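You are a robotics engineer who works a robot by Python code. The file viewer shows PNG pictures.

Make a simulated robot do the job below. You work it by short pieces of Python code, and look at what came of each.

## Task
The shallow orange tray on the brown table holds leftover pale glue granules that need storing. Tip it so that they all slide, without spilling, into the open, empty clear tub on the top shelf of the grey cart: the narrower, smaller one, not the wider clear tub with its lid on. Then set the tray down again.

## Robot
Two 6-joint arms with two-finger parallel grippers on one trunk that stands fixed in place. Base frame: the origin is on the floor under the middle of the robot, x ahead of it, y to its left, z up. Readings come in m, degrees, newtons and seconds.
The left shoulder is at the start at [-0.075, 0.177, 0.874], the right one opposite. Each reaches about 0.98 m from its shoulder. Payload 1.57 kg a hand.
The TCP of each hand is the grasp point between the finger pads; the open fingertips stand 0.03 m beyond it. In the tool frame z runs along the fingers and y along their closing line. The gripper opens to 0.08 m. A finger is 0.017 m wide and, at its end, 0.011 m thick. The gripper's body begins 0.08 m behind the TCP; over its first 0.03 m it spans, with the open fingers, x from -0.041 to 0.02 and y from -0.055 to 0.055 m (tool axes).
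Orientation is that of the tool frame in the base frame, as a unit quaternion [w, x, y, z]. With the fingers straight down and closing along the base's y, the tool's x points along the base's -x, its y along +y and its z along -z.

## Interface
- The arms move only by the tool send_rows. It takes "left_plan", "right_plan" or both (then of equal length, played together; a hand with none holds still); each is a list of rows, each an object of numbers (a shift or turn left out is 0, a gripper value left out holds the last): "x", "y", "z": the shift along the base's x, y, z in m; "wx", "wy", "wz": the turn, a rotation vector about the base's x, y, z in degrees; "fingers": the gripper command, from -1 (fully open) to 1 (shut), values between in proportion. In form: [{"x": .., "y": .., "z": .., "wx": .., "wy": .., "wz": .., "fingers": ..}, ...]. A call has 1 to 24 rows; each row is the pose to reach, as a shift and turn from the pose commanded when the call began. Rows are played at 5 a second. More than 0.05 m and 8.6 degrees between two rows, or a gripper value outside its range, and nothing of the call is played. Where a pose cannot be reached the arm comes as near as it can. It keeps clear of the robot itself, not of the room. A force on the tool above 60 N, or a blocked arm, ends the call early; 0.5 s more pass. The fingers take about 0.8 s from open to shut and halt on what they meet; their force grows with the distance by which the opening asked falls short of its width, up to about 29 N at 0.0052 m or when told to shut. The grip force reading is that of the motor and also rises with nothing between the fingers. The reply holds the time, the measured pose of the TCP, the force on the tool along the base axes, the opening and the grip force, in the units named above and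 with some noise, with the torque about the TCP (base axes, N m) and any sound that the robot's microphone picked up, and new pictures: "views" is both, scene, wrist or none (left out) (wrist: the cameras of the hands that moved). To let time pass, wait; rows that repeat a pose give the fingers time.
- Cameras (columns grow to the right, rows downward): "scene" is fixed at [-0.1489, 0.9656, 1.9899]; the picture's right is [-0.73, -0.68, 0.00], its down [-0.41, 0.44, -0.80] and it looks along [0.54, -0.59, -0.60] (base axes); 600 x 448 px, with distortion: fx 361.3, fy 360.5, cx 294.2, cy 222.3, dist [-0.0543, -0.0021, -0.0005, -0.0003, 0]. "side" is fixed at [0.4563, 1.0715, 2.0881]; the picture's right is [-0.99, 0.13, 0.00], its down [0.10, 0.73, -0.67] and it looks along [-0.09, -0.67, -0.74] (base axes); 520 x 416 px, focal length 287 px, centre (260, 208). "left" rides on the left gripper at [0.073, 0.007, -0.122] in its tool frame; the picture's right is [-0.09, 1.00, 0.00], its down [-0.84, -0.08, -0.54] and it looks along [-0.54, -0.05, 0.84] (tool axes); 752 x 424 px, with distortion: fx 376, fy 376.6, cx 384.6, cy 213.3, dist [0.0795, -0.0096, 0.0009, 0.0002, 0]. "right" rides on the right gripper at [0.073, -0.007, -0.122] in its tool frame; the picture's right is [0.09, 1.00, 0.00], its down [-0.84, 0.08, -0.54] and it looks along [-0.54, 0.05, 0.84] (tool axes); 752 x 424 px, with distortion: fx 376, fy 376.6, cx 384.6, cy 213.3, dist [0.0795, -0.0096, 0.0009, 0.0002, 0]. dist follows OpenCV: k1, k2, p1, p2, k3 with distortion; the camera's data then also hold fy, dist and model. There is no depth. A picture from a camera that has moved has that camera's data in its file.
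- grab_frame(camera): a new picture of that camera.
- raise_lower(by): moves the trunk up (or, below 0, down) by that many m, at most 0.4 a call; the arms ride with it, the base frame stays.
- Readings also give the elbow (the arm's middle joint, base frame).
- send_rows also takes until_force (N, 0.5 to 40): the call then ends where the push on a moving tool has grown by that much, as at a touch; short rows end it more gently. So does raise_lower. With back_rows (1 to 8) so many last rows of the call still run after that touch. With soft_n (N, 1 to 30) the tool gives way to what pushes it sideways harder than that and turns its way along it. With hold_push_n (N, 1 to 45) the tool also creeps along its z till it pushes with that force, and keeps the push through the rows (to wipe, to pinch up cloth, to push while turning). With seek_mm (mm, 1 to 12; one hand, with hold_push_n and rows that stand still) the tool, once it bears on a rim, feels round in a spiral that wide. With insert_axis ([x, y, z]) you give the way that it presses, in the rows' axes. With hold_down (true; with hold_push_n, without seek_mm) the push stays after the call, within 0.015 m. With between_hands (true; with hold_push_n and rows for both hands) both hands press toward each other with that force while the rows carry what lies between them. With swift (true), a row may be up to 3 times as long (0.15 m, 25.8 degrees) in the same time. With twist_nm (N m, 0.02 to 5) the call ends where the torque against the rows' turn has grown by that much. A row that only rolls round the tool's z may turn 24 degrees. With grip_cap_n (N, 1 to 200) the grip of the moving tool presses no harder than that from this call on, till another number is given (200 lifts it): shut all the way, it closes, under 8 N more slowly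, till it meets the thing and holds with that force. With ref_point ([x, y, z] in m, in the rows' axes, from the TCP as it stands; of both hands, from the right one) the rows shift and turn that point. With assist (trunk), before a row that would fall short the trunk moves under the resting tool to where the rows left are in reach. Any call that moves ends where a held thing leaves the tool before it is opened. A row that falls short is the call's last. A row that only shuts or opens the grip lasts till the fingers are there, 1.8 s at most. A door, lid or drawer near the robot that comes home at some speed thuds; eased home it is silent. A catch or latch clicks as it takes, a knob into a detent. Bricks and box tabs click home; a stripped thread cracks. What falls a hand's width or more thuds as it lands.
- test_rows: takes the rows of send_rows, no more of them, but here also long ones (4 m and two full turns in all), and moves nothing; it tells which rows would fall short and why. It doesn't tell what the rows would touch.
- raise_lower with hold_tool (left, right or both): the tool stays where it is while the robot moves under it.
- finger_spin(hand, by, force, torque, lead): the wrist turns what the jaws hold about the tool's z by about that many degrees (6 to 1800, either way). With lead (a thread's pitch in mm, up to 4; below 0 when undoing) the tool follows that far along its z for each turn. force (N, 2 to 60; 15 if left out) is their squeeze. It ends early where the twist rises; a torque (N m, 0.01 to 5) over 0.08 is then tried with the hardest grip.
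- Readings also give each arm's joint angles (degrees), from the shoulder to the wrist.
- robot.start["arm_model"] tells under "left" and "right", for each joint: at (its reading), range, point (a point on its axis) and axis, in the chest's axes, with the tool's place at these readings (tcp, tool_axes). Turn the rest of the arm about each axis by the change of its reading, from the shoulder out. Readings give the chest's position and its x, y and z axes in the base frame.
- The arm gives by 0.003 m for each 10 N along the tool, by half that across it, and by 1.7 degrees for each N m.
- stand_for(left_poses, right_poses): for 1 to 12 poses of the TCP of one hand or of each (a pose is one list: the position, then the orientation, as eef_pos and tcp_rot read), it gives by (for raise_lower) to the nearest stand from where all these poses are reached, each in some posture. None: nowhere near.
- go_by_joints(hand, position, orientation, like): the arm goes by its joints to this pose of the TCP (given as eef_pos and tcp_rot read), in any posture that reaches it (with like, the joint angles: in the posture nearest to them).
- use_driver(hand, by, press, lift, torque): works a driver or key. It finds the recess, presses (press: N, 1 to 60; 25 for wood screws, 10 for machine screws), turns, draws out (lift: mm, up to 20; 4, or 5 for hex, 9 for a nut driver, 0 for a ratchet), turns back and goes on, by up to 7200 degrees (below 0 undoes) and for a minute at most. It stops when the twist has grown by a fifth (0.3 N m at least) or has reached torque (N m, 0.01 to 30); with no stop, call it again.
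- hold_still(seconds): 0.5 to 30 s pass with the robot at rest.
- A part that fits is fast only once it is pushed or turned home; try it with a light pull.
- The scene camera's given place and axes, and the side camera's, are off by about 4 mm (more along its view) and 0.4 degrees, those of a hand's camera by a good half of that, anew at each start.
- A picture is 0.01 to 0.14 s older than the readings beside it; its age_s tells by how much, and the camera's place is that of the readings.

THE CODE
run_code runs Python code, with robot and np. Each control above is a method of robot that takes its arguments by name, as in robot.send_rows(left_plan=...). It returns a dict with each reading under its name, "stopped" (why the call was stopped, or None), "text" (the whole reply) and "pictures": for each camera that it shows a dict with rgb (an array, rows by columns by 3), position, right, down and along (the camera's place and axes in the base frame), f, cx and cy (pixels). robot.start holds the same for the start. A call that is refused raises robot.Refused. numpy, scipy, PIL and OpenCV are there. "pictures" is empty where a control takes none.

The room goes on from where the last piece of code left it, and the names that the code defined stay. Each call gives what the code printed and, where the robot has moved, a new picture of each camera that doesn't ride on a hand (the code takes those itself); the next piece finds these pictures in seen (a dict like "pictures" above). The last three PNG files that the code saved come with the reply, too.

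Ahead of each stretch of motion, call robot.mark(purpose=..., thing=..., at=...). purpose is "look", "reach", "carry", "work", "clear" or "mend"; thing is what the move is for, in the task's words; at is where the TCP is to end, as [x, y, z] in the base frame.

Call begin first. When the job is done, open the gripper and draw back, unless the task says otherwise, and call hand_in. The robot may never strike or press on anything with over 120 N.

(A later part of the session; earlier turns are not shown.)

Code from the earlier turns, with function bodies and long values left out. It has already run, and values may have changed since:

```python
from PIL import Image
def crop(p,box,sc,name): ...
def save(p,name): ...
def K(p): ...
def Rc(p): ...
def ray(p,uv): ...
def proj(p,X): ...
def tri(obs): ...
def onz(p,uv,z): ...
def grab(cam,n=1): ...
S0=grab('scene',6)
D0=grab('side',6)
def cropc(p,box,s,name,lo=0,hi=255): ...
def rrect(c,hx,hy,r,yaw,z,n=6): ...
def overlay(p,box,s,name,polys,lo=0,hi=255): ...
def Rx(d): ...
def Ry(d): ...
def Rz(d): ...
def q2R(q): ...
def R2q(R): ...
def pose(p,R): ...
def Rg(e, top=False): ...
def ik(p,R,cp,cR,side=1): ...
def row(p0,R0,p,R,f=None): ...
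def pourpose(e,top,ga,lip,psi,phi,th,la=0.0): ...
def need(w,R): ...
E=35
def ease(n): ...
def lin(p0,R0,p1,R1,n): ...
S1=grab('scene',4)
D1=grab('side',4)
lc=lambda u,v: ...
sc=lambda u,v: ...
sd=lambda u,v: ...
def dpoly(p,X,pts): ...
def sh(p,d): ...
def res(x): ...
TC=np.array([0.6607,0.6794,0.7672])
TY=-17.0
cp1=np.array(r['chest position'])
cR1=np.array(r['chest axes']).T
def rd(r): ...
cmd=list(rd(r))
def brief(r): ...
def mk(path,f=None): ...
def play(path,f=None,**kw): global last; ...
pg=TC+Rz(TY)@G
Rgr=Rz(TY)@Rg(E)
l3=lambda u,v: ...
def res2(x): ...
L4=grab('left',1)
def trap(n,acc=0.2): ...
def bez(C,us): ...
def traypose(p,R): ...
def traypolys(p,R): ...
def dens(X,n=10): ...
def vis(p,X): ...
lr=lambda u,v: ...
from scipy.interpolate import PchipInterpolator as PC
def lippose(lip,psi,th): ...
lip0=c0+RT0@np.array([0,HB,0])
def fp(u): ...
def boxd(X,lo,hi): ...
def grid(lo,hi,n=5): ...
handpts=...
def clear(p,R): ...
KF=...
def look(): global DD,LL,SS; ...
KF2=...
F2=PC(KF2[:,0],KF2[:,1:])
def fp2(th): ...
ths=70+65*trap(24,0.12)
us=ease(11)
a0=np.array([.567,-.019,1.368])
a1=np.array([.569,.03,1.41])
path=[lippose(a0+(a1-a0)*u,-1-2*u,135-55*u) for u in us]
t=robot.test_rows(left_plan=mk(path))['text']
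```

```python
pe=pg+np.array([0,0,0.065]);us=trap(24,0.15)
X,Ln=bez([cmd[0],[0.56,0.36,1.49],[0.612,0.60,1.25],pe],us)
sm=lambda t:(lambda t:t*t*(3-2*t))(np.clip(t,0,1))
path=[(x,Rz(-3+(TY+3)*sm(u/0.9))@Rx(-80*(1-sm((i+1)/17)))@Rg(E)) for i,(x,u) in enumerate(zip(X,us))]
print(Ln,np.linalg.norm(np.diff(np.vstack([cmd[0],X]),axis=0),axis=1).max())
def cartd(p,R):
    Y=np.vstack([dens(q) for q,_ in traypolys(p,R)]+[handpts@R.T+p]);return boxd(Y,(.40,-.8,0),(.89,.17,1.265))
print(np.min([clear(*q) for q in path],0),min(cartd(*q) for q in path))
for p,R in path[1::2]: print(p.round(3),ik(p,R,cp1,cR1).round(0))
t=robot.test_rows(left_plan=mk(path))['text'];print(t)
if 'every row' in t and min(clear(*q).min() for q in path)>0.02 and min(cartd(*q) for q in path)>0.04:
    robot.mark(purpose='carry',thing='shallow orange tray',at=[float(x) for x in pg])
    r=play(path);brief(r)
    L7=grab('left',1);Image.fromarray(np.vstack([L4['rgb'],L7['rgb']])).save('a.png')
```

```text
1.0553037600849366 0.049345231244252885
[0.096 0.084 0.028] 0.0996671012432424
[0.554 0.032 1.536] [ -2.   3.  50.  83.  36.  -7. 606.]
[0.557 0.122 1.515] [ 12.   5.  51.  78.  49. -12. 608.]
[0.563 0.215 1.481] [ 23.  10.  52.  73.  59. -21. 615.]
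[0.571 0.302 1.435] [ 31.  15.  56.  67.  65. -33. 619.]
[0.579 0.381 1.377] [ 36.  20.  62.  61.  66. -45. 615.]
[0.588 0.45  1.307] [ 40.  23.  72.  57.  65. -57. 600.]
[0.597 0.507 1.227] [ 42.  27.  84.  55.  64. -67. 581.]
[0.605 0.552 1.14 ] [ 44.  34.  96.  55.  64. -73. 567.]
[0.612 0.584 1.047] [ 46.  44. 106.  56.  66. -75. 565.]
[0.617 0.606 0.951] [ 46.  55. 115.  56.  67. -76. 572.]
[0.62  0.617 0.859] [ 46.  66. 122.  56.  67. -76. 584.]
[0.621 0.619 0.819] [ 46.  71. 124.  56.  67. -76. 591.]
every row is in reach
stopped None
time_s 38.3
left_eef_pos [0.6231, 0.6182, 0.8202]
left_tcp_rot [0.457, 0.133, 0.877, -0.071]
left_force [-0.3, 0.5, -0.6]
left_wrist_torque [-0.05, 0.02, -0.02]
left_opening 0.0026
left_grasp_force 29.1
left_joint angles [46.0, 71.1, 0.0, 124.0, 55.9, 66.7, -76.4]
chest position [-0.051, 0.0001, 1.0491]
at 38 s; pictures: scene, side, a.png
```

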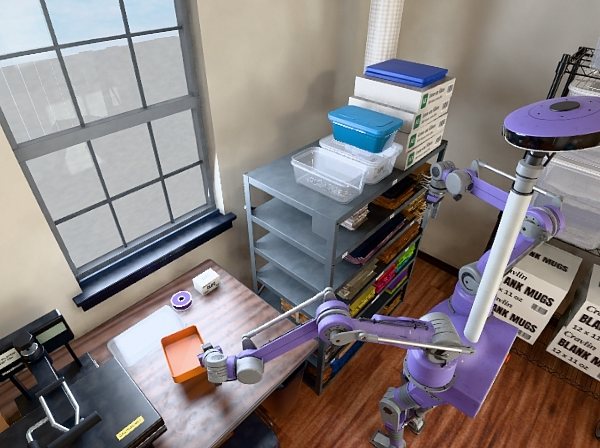

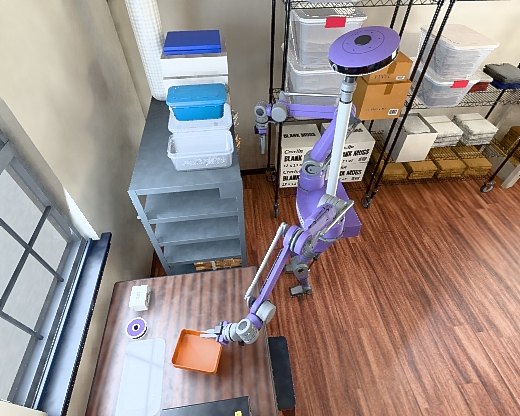

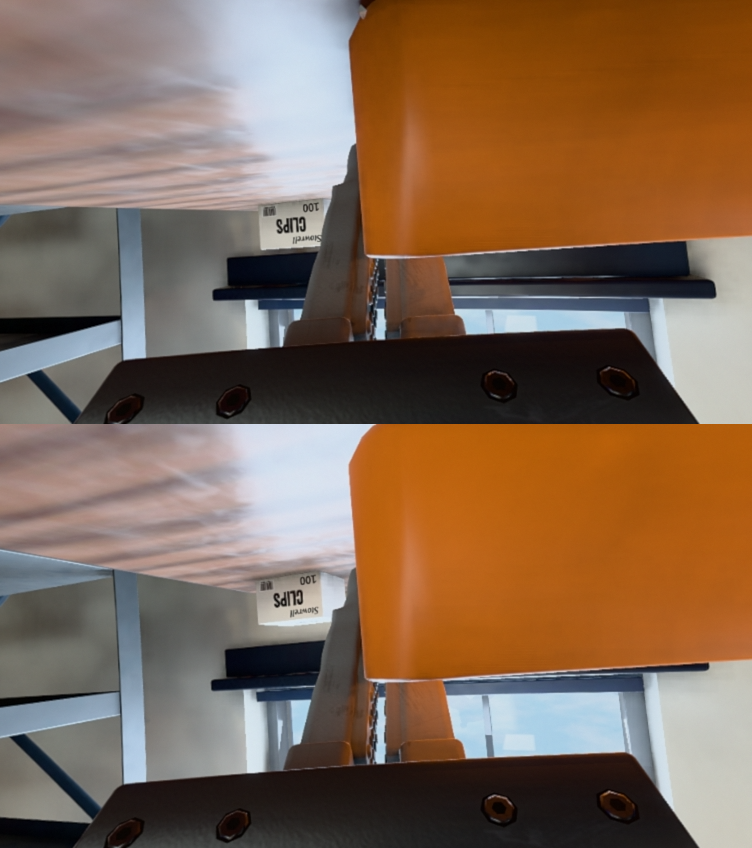

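```python
zs=list(np.linspace(0.06,0.01,11))+[0.006,0.003,0.001,-0.0005,-0.002]
path=[(pg+np.array([0,0,z]),Rgr) for z in zs]
robot.mark(purpose='carry',thing='shallow orange tray',at=[float(x) for x in pg])
r=play(path,until_force=3.0);brief(r)
```

```text
stopped stopped in row 16 (left hand): the force on the tool changed by as much as was asked; the commanded pose now lies on the row's line, as far along as the tool got
time_s 42.2
left_eef_pos [0.6242, 0.62, 0.7566]
left_tcp_rot [0.456, 0.133, 0.877, -0.068]
left_force [0.5, -0.9, 0.5]
left_wrist_torque [0.05, 0.09, 0.03]
left_opening 0.0026
left_grasp_force 29.3
left_joint angles [45.8, 79.9, 0.0, 126.7, 55.7, 66.5, -76.3]
chest position [-0.0511, -0.0, 1.049]
>> stopped in row 16 (left hand): the force on the tool changed by as much as was asked; the commanded pose now lies on the row's line, as far along as the tool got
at 42 s; pictures: scene, side
```

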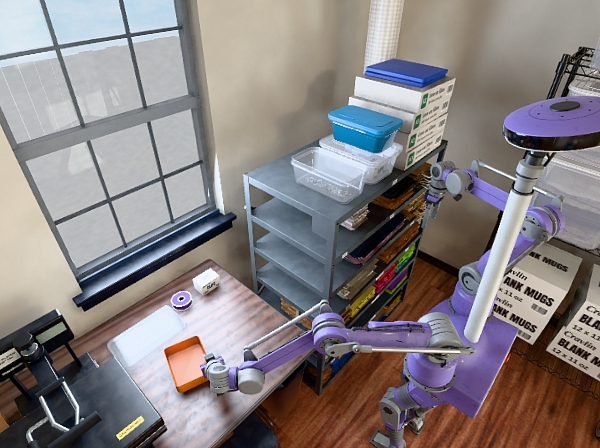

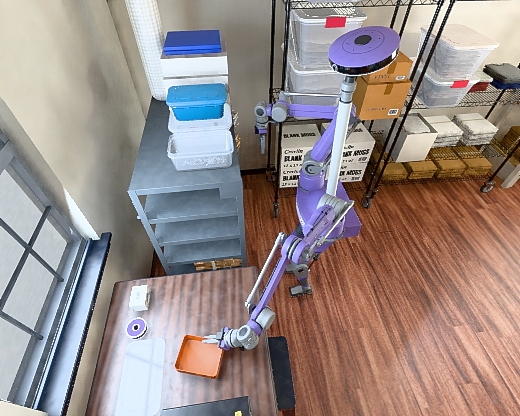

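```python
pend=TC+Rz(TY)@np.array([-0.17,-0.069,0.14]);Rend=Rz(TY)@Rg(50)
robot.mark(purpose='clear',thing='shallow orange tray',at=[float(x) for x in pend])
r=play([tuple(cmd)],0.0);print(r['left_opening'],r['stopped'])
if r['left_opening']>0.025:
    p0=cmd[0].copy();c=TC+Rz(TY)@np.array([-0.04,-0.069,0.09]);n=11
    path=[((1-u)**2*p0+2*u*(1-u)*c+u*u*pend,R) for u,(_,R) in zip(ease(n),lin(p0,cmd[1],pend,Rend,n))]
    r=play(path,list(-ease(n)));brief(r)
L8=grab('left',2);Image.fromarray(L8['rgb'][::-1,::-1]).resize((1203,678),Image.LANCZOS).save('a.png')
S9=grab('scene',5);D9=grab('side',5)
def pair(A,B,box,s): return np.hstack([np.array(overlay(A,box,s,None,[])),np.array(overlay(B,box,s,None,[]))])
Image.fromarray(np.vstack([pair(S1,S9,(240,95,410,235),4),pair(D1,D9,(110,70,280,200),4)])).save('b.png')
Image.fromarray(np.vstack([pair(S0,S9,(90,250,330,440),3),pair(D0,D9,(70,255,310,416),3)])).save('c.png')
```

```text
0.0395 None
stopped None
time_s 45.6
left_eef_pos [0.4777, 0.6617, 0.9062]
left_tcp_rot [0.338, 0.139, 0.929, -0.05]
left_force [0.5, -0.9, -0.1]
left_wrist_torque [-0.01, 0.0, 0.0]
left_opening 0.0795
left_grasp_force 0.1
left_joint angles [55.7, 50.6, 0.0, 120.9, 42.5, 77.1, -78.2]
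chest position [-0.051, 0.0001, 1.049]
at 46 s; pictures: scene, side, a.png, b.png, c.png
```

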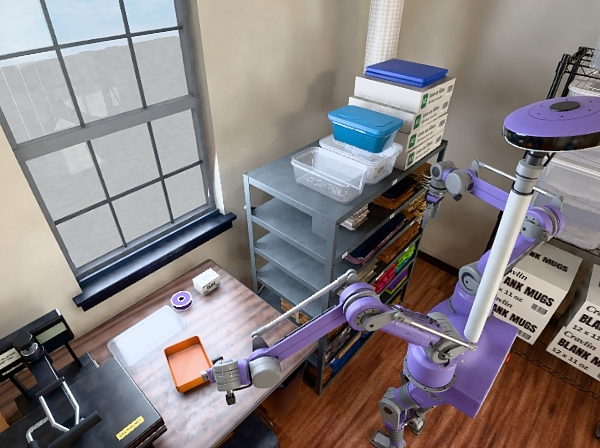

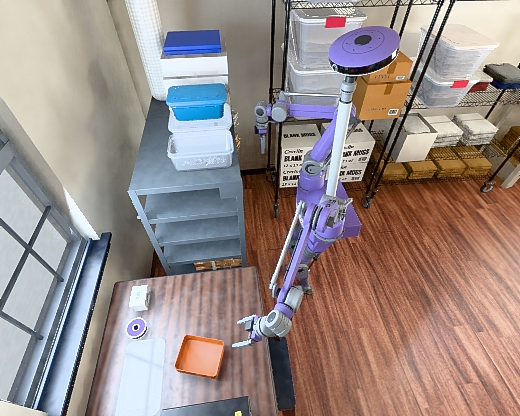

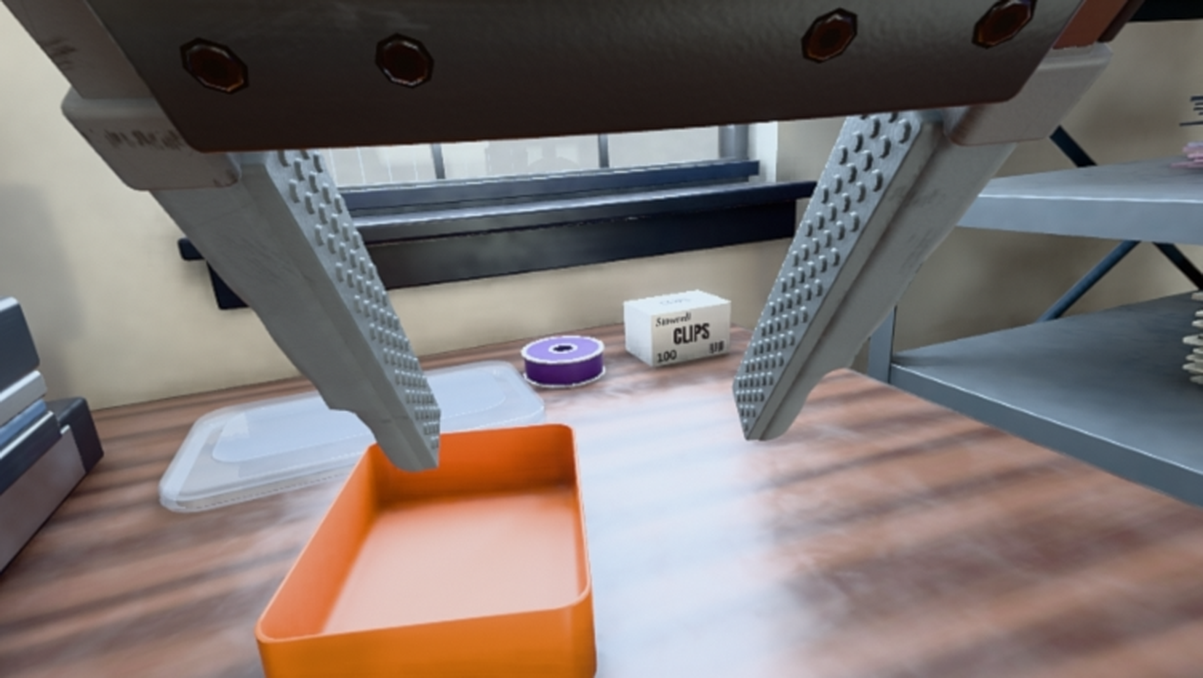

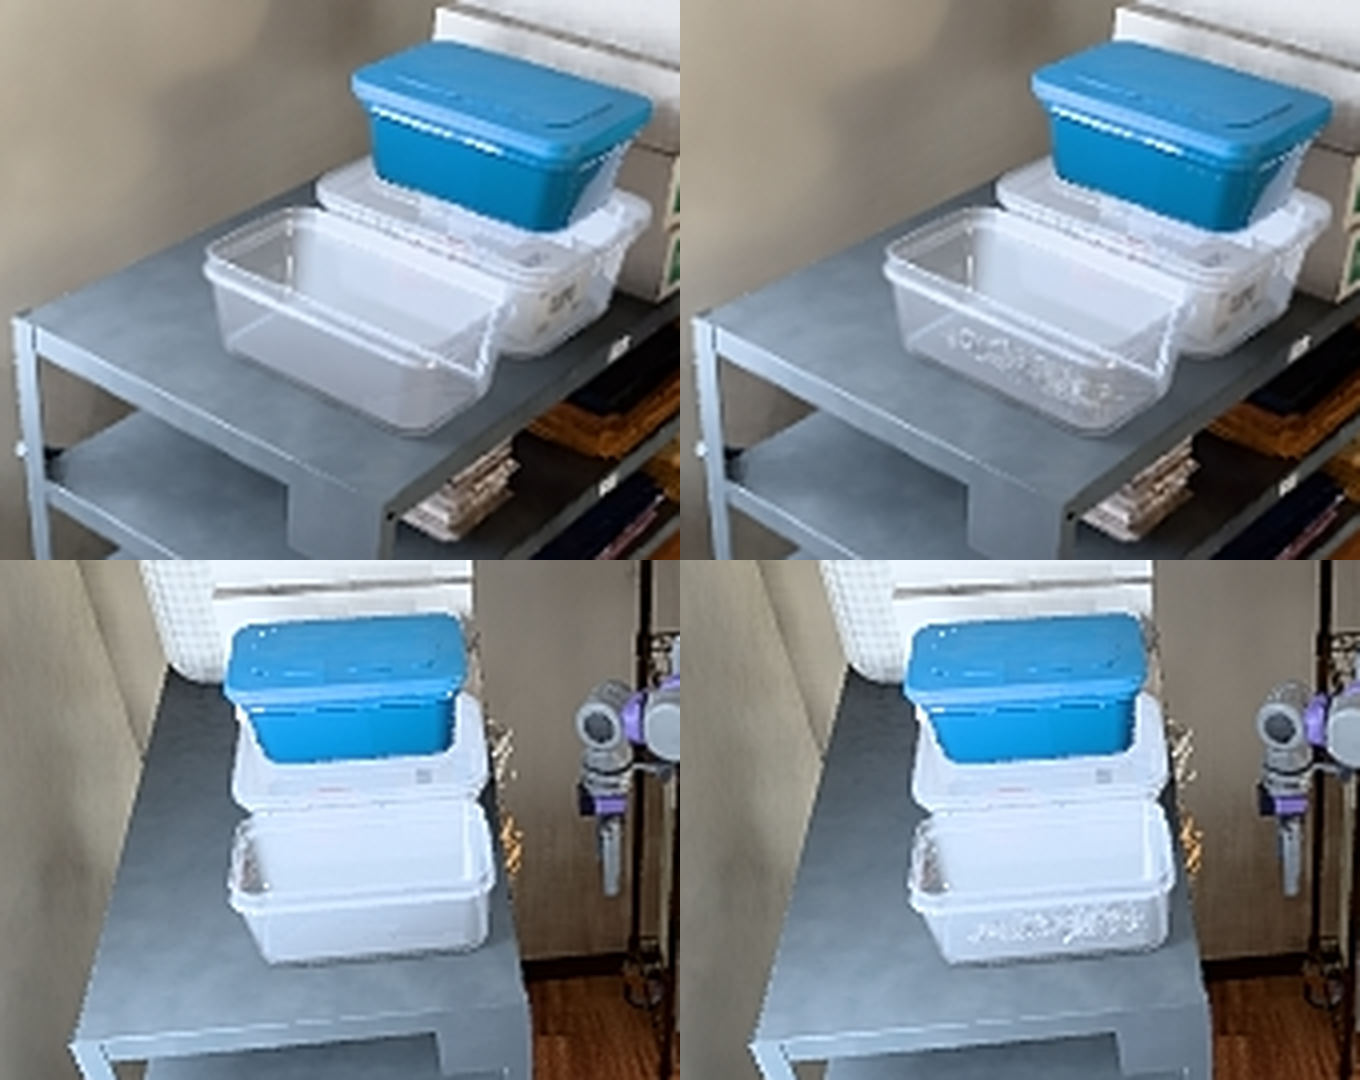

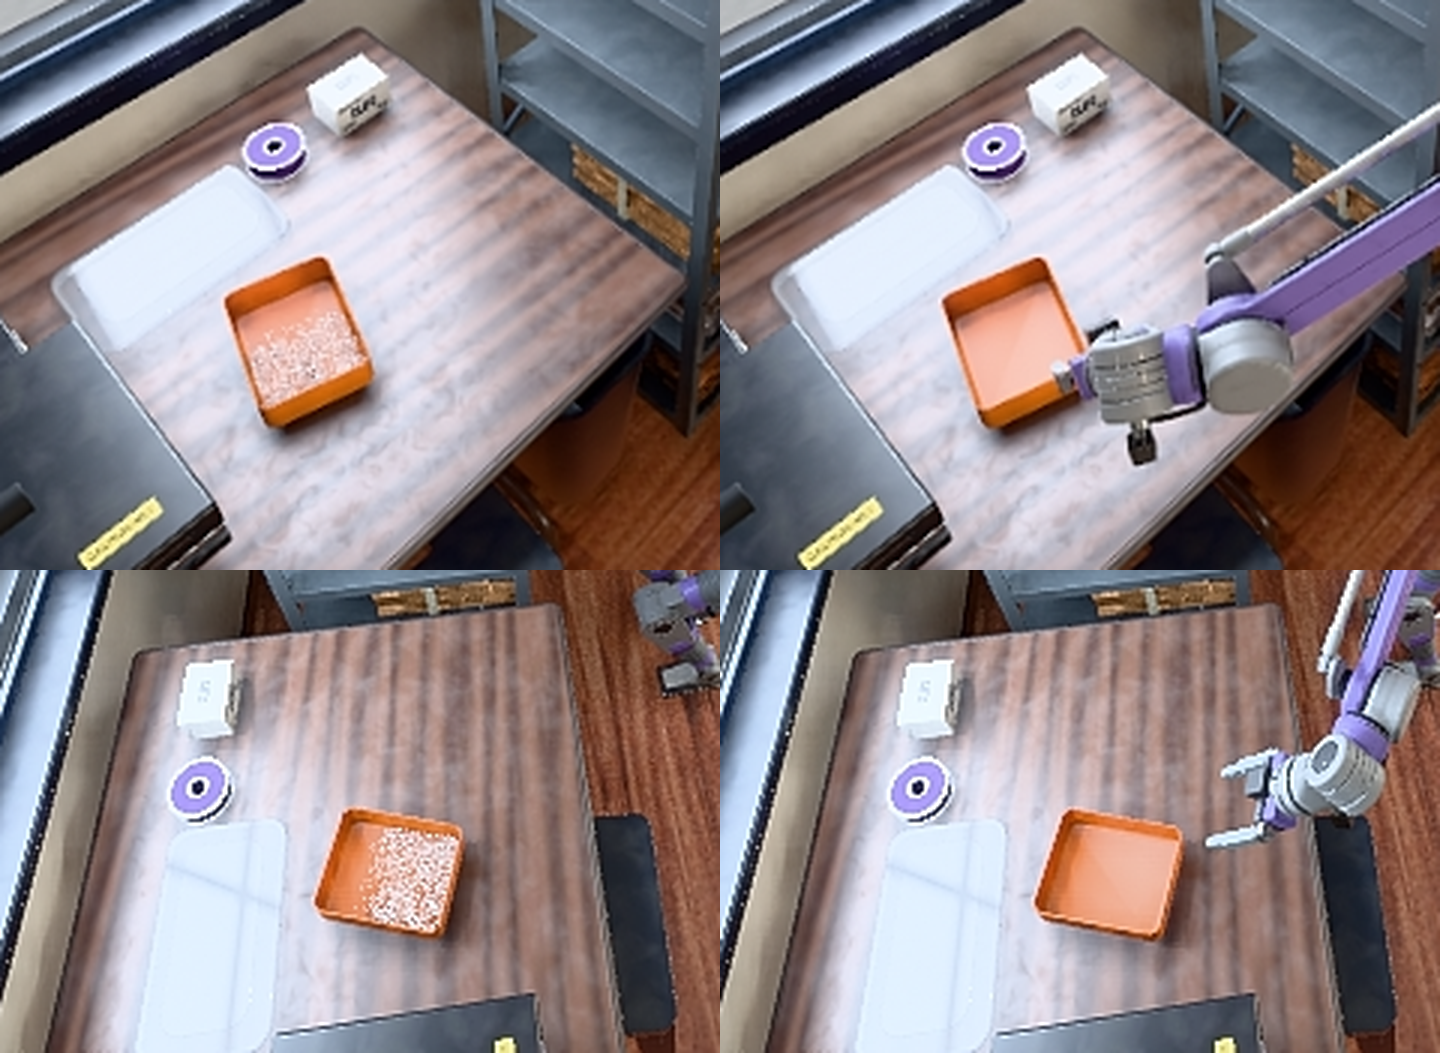

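Request:
hand_in()

```text
Handed in.
```

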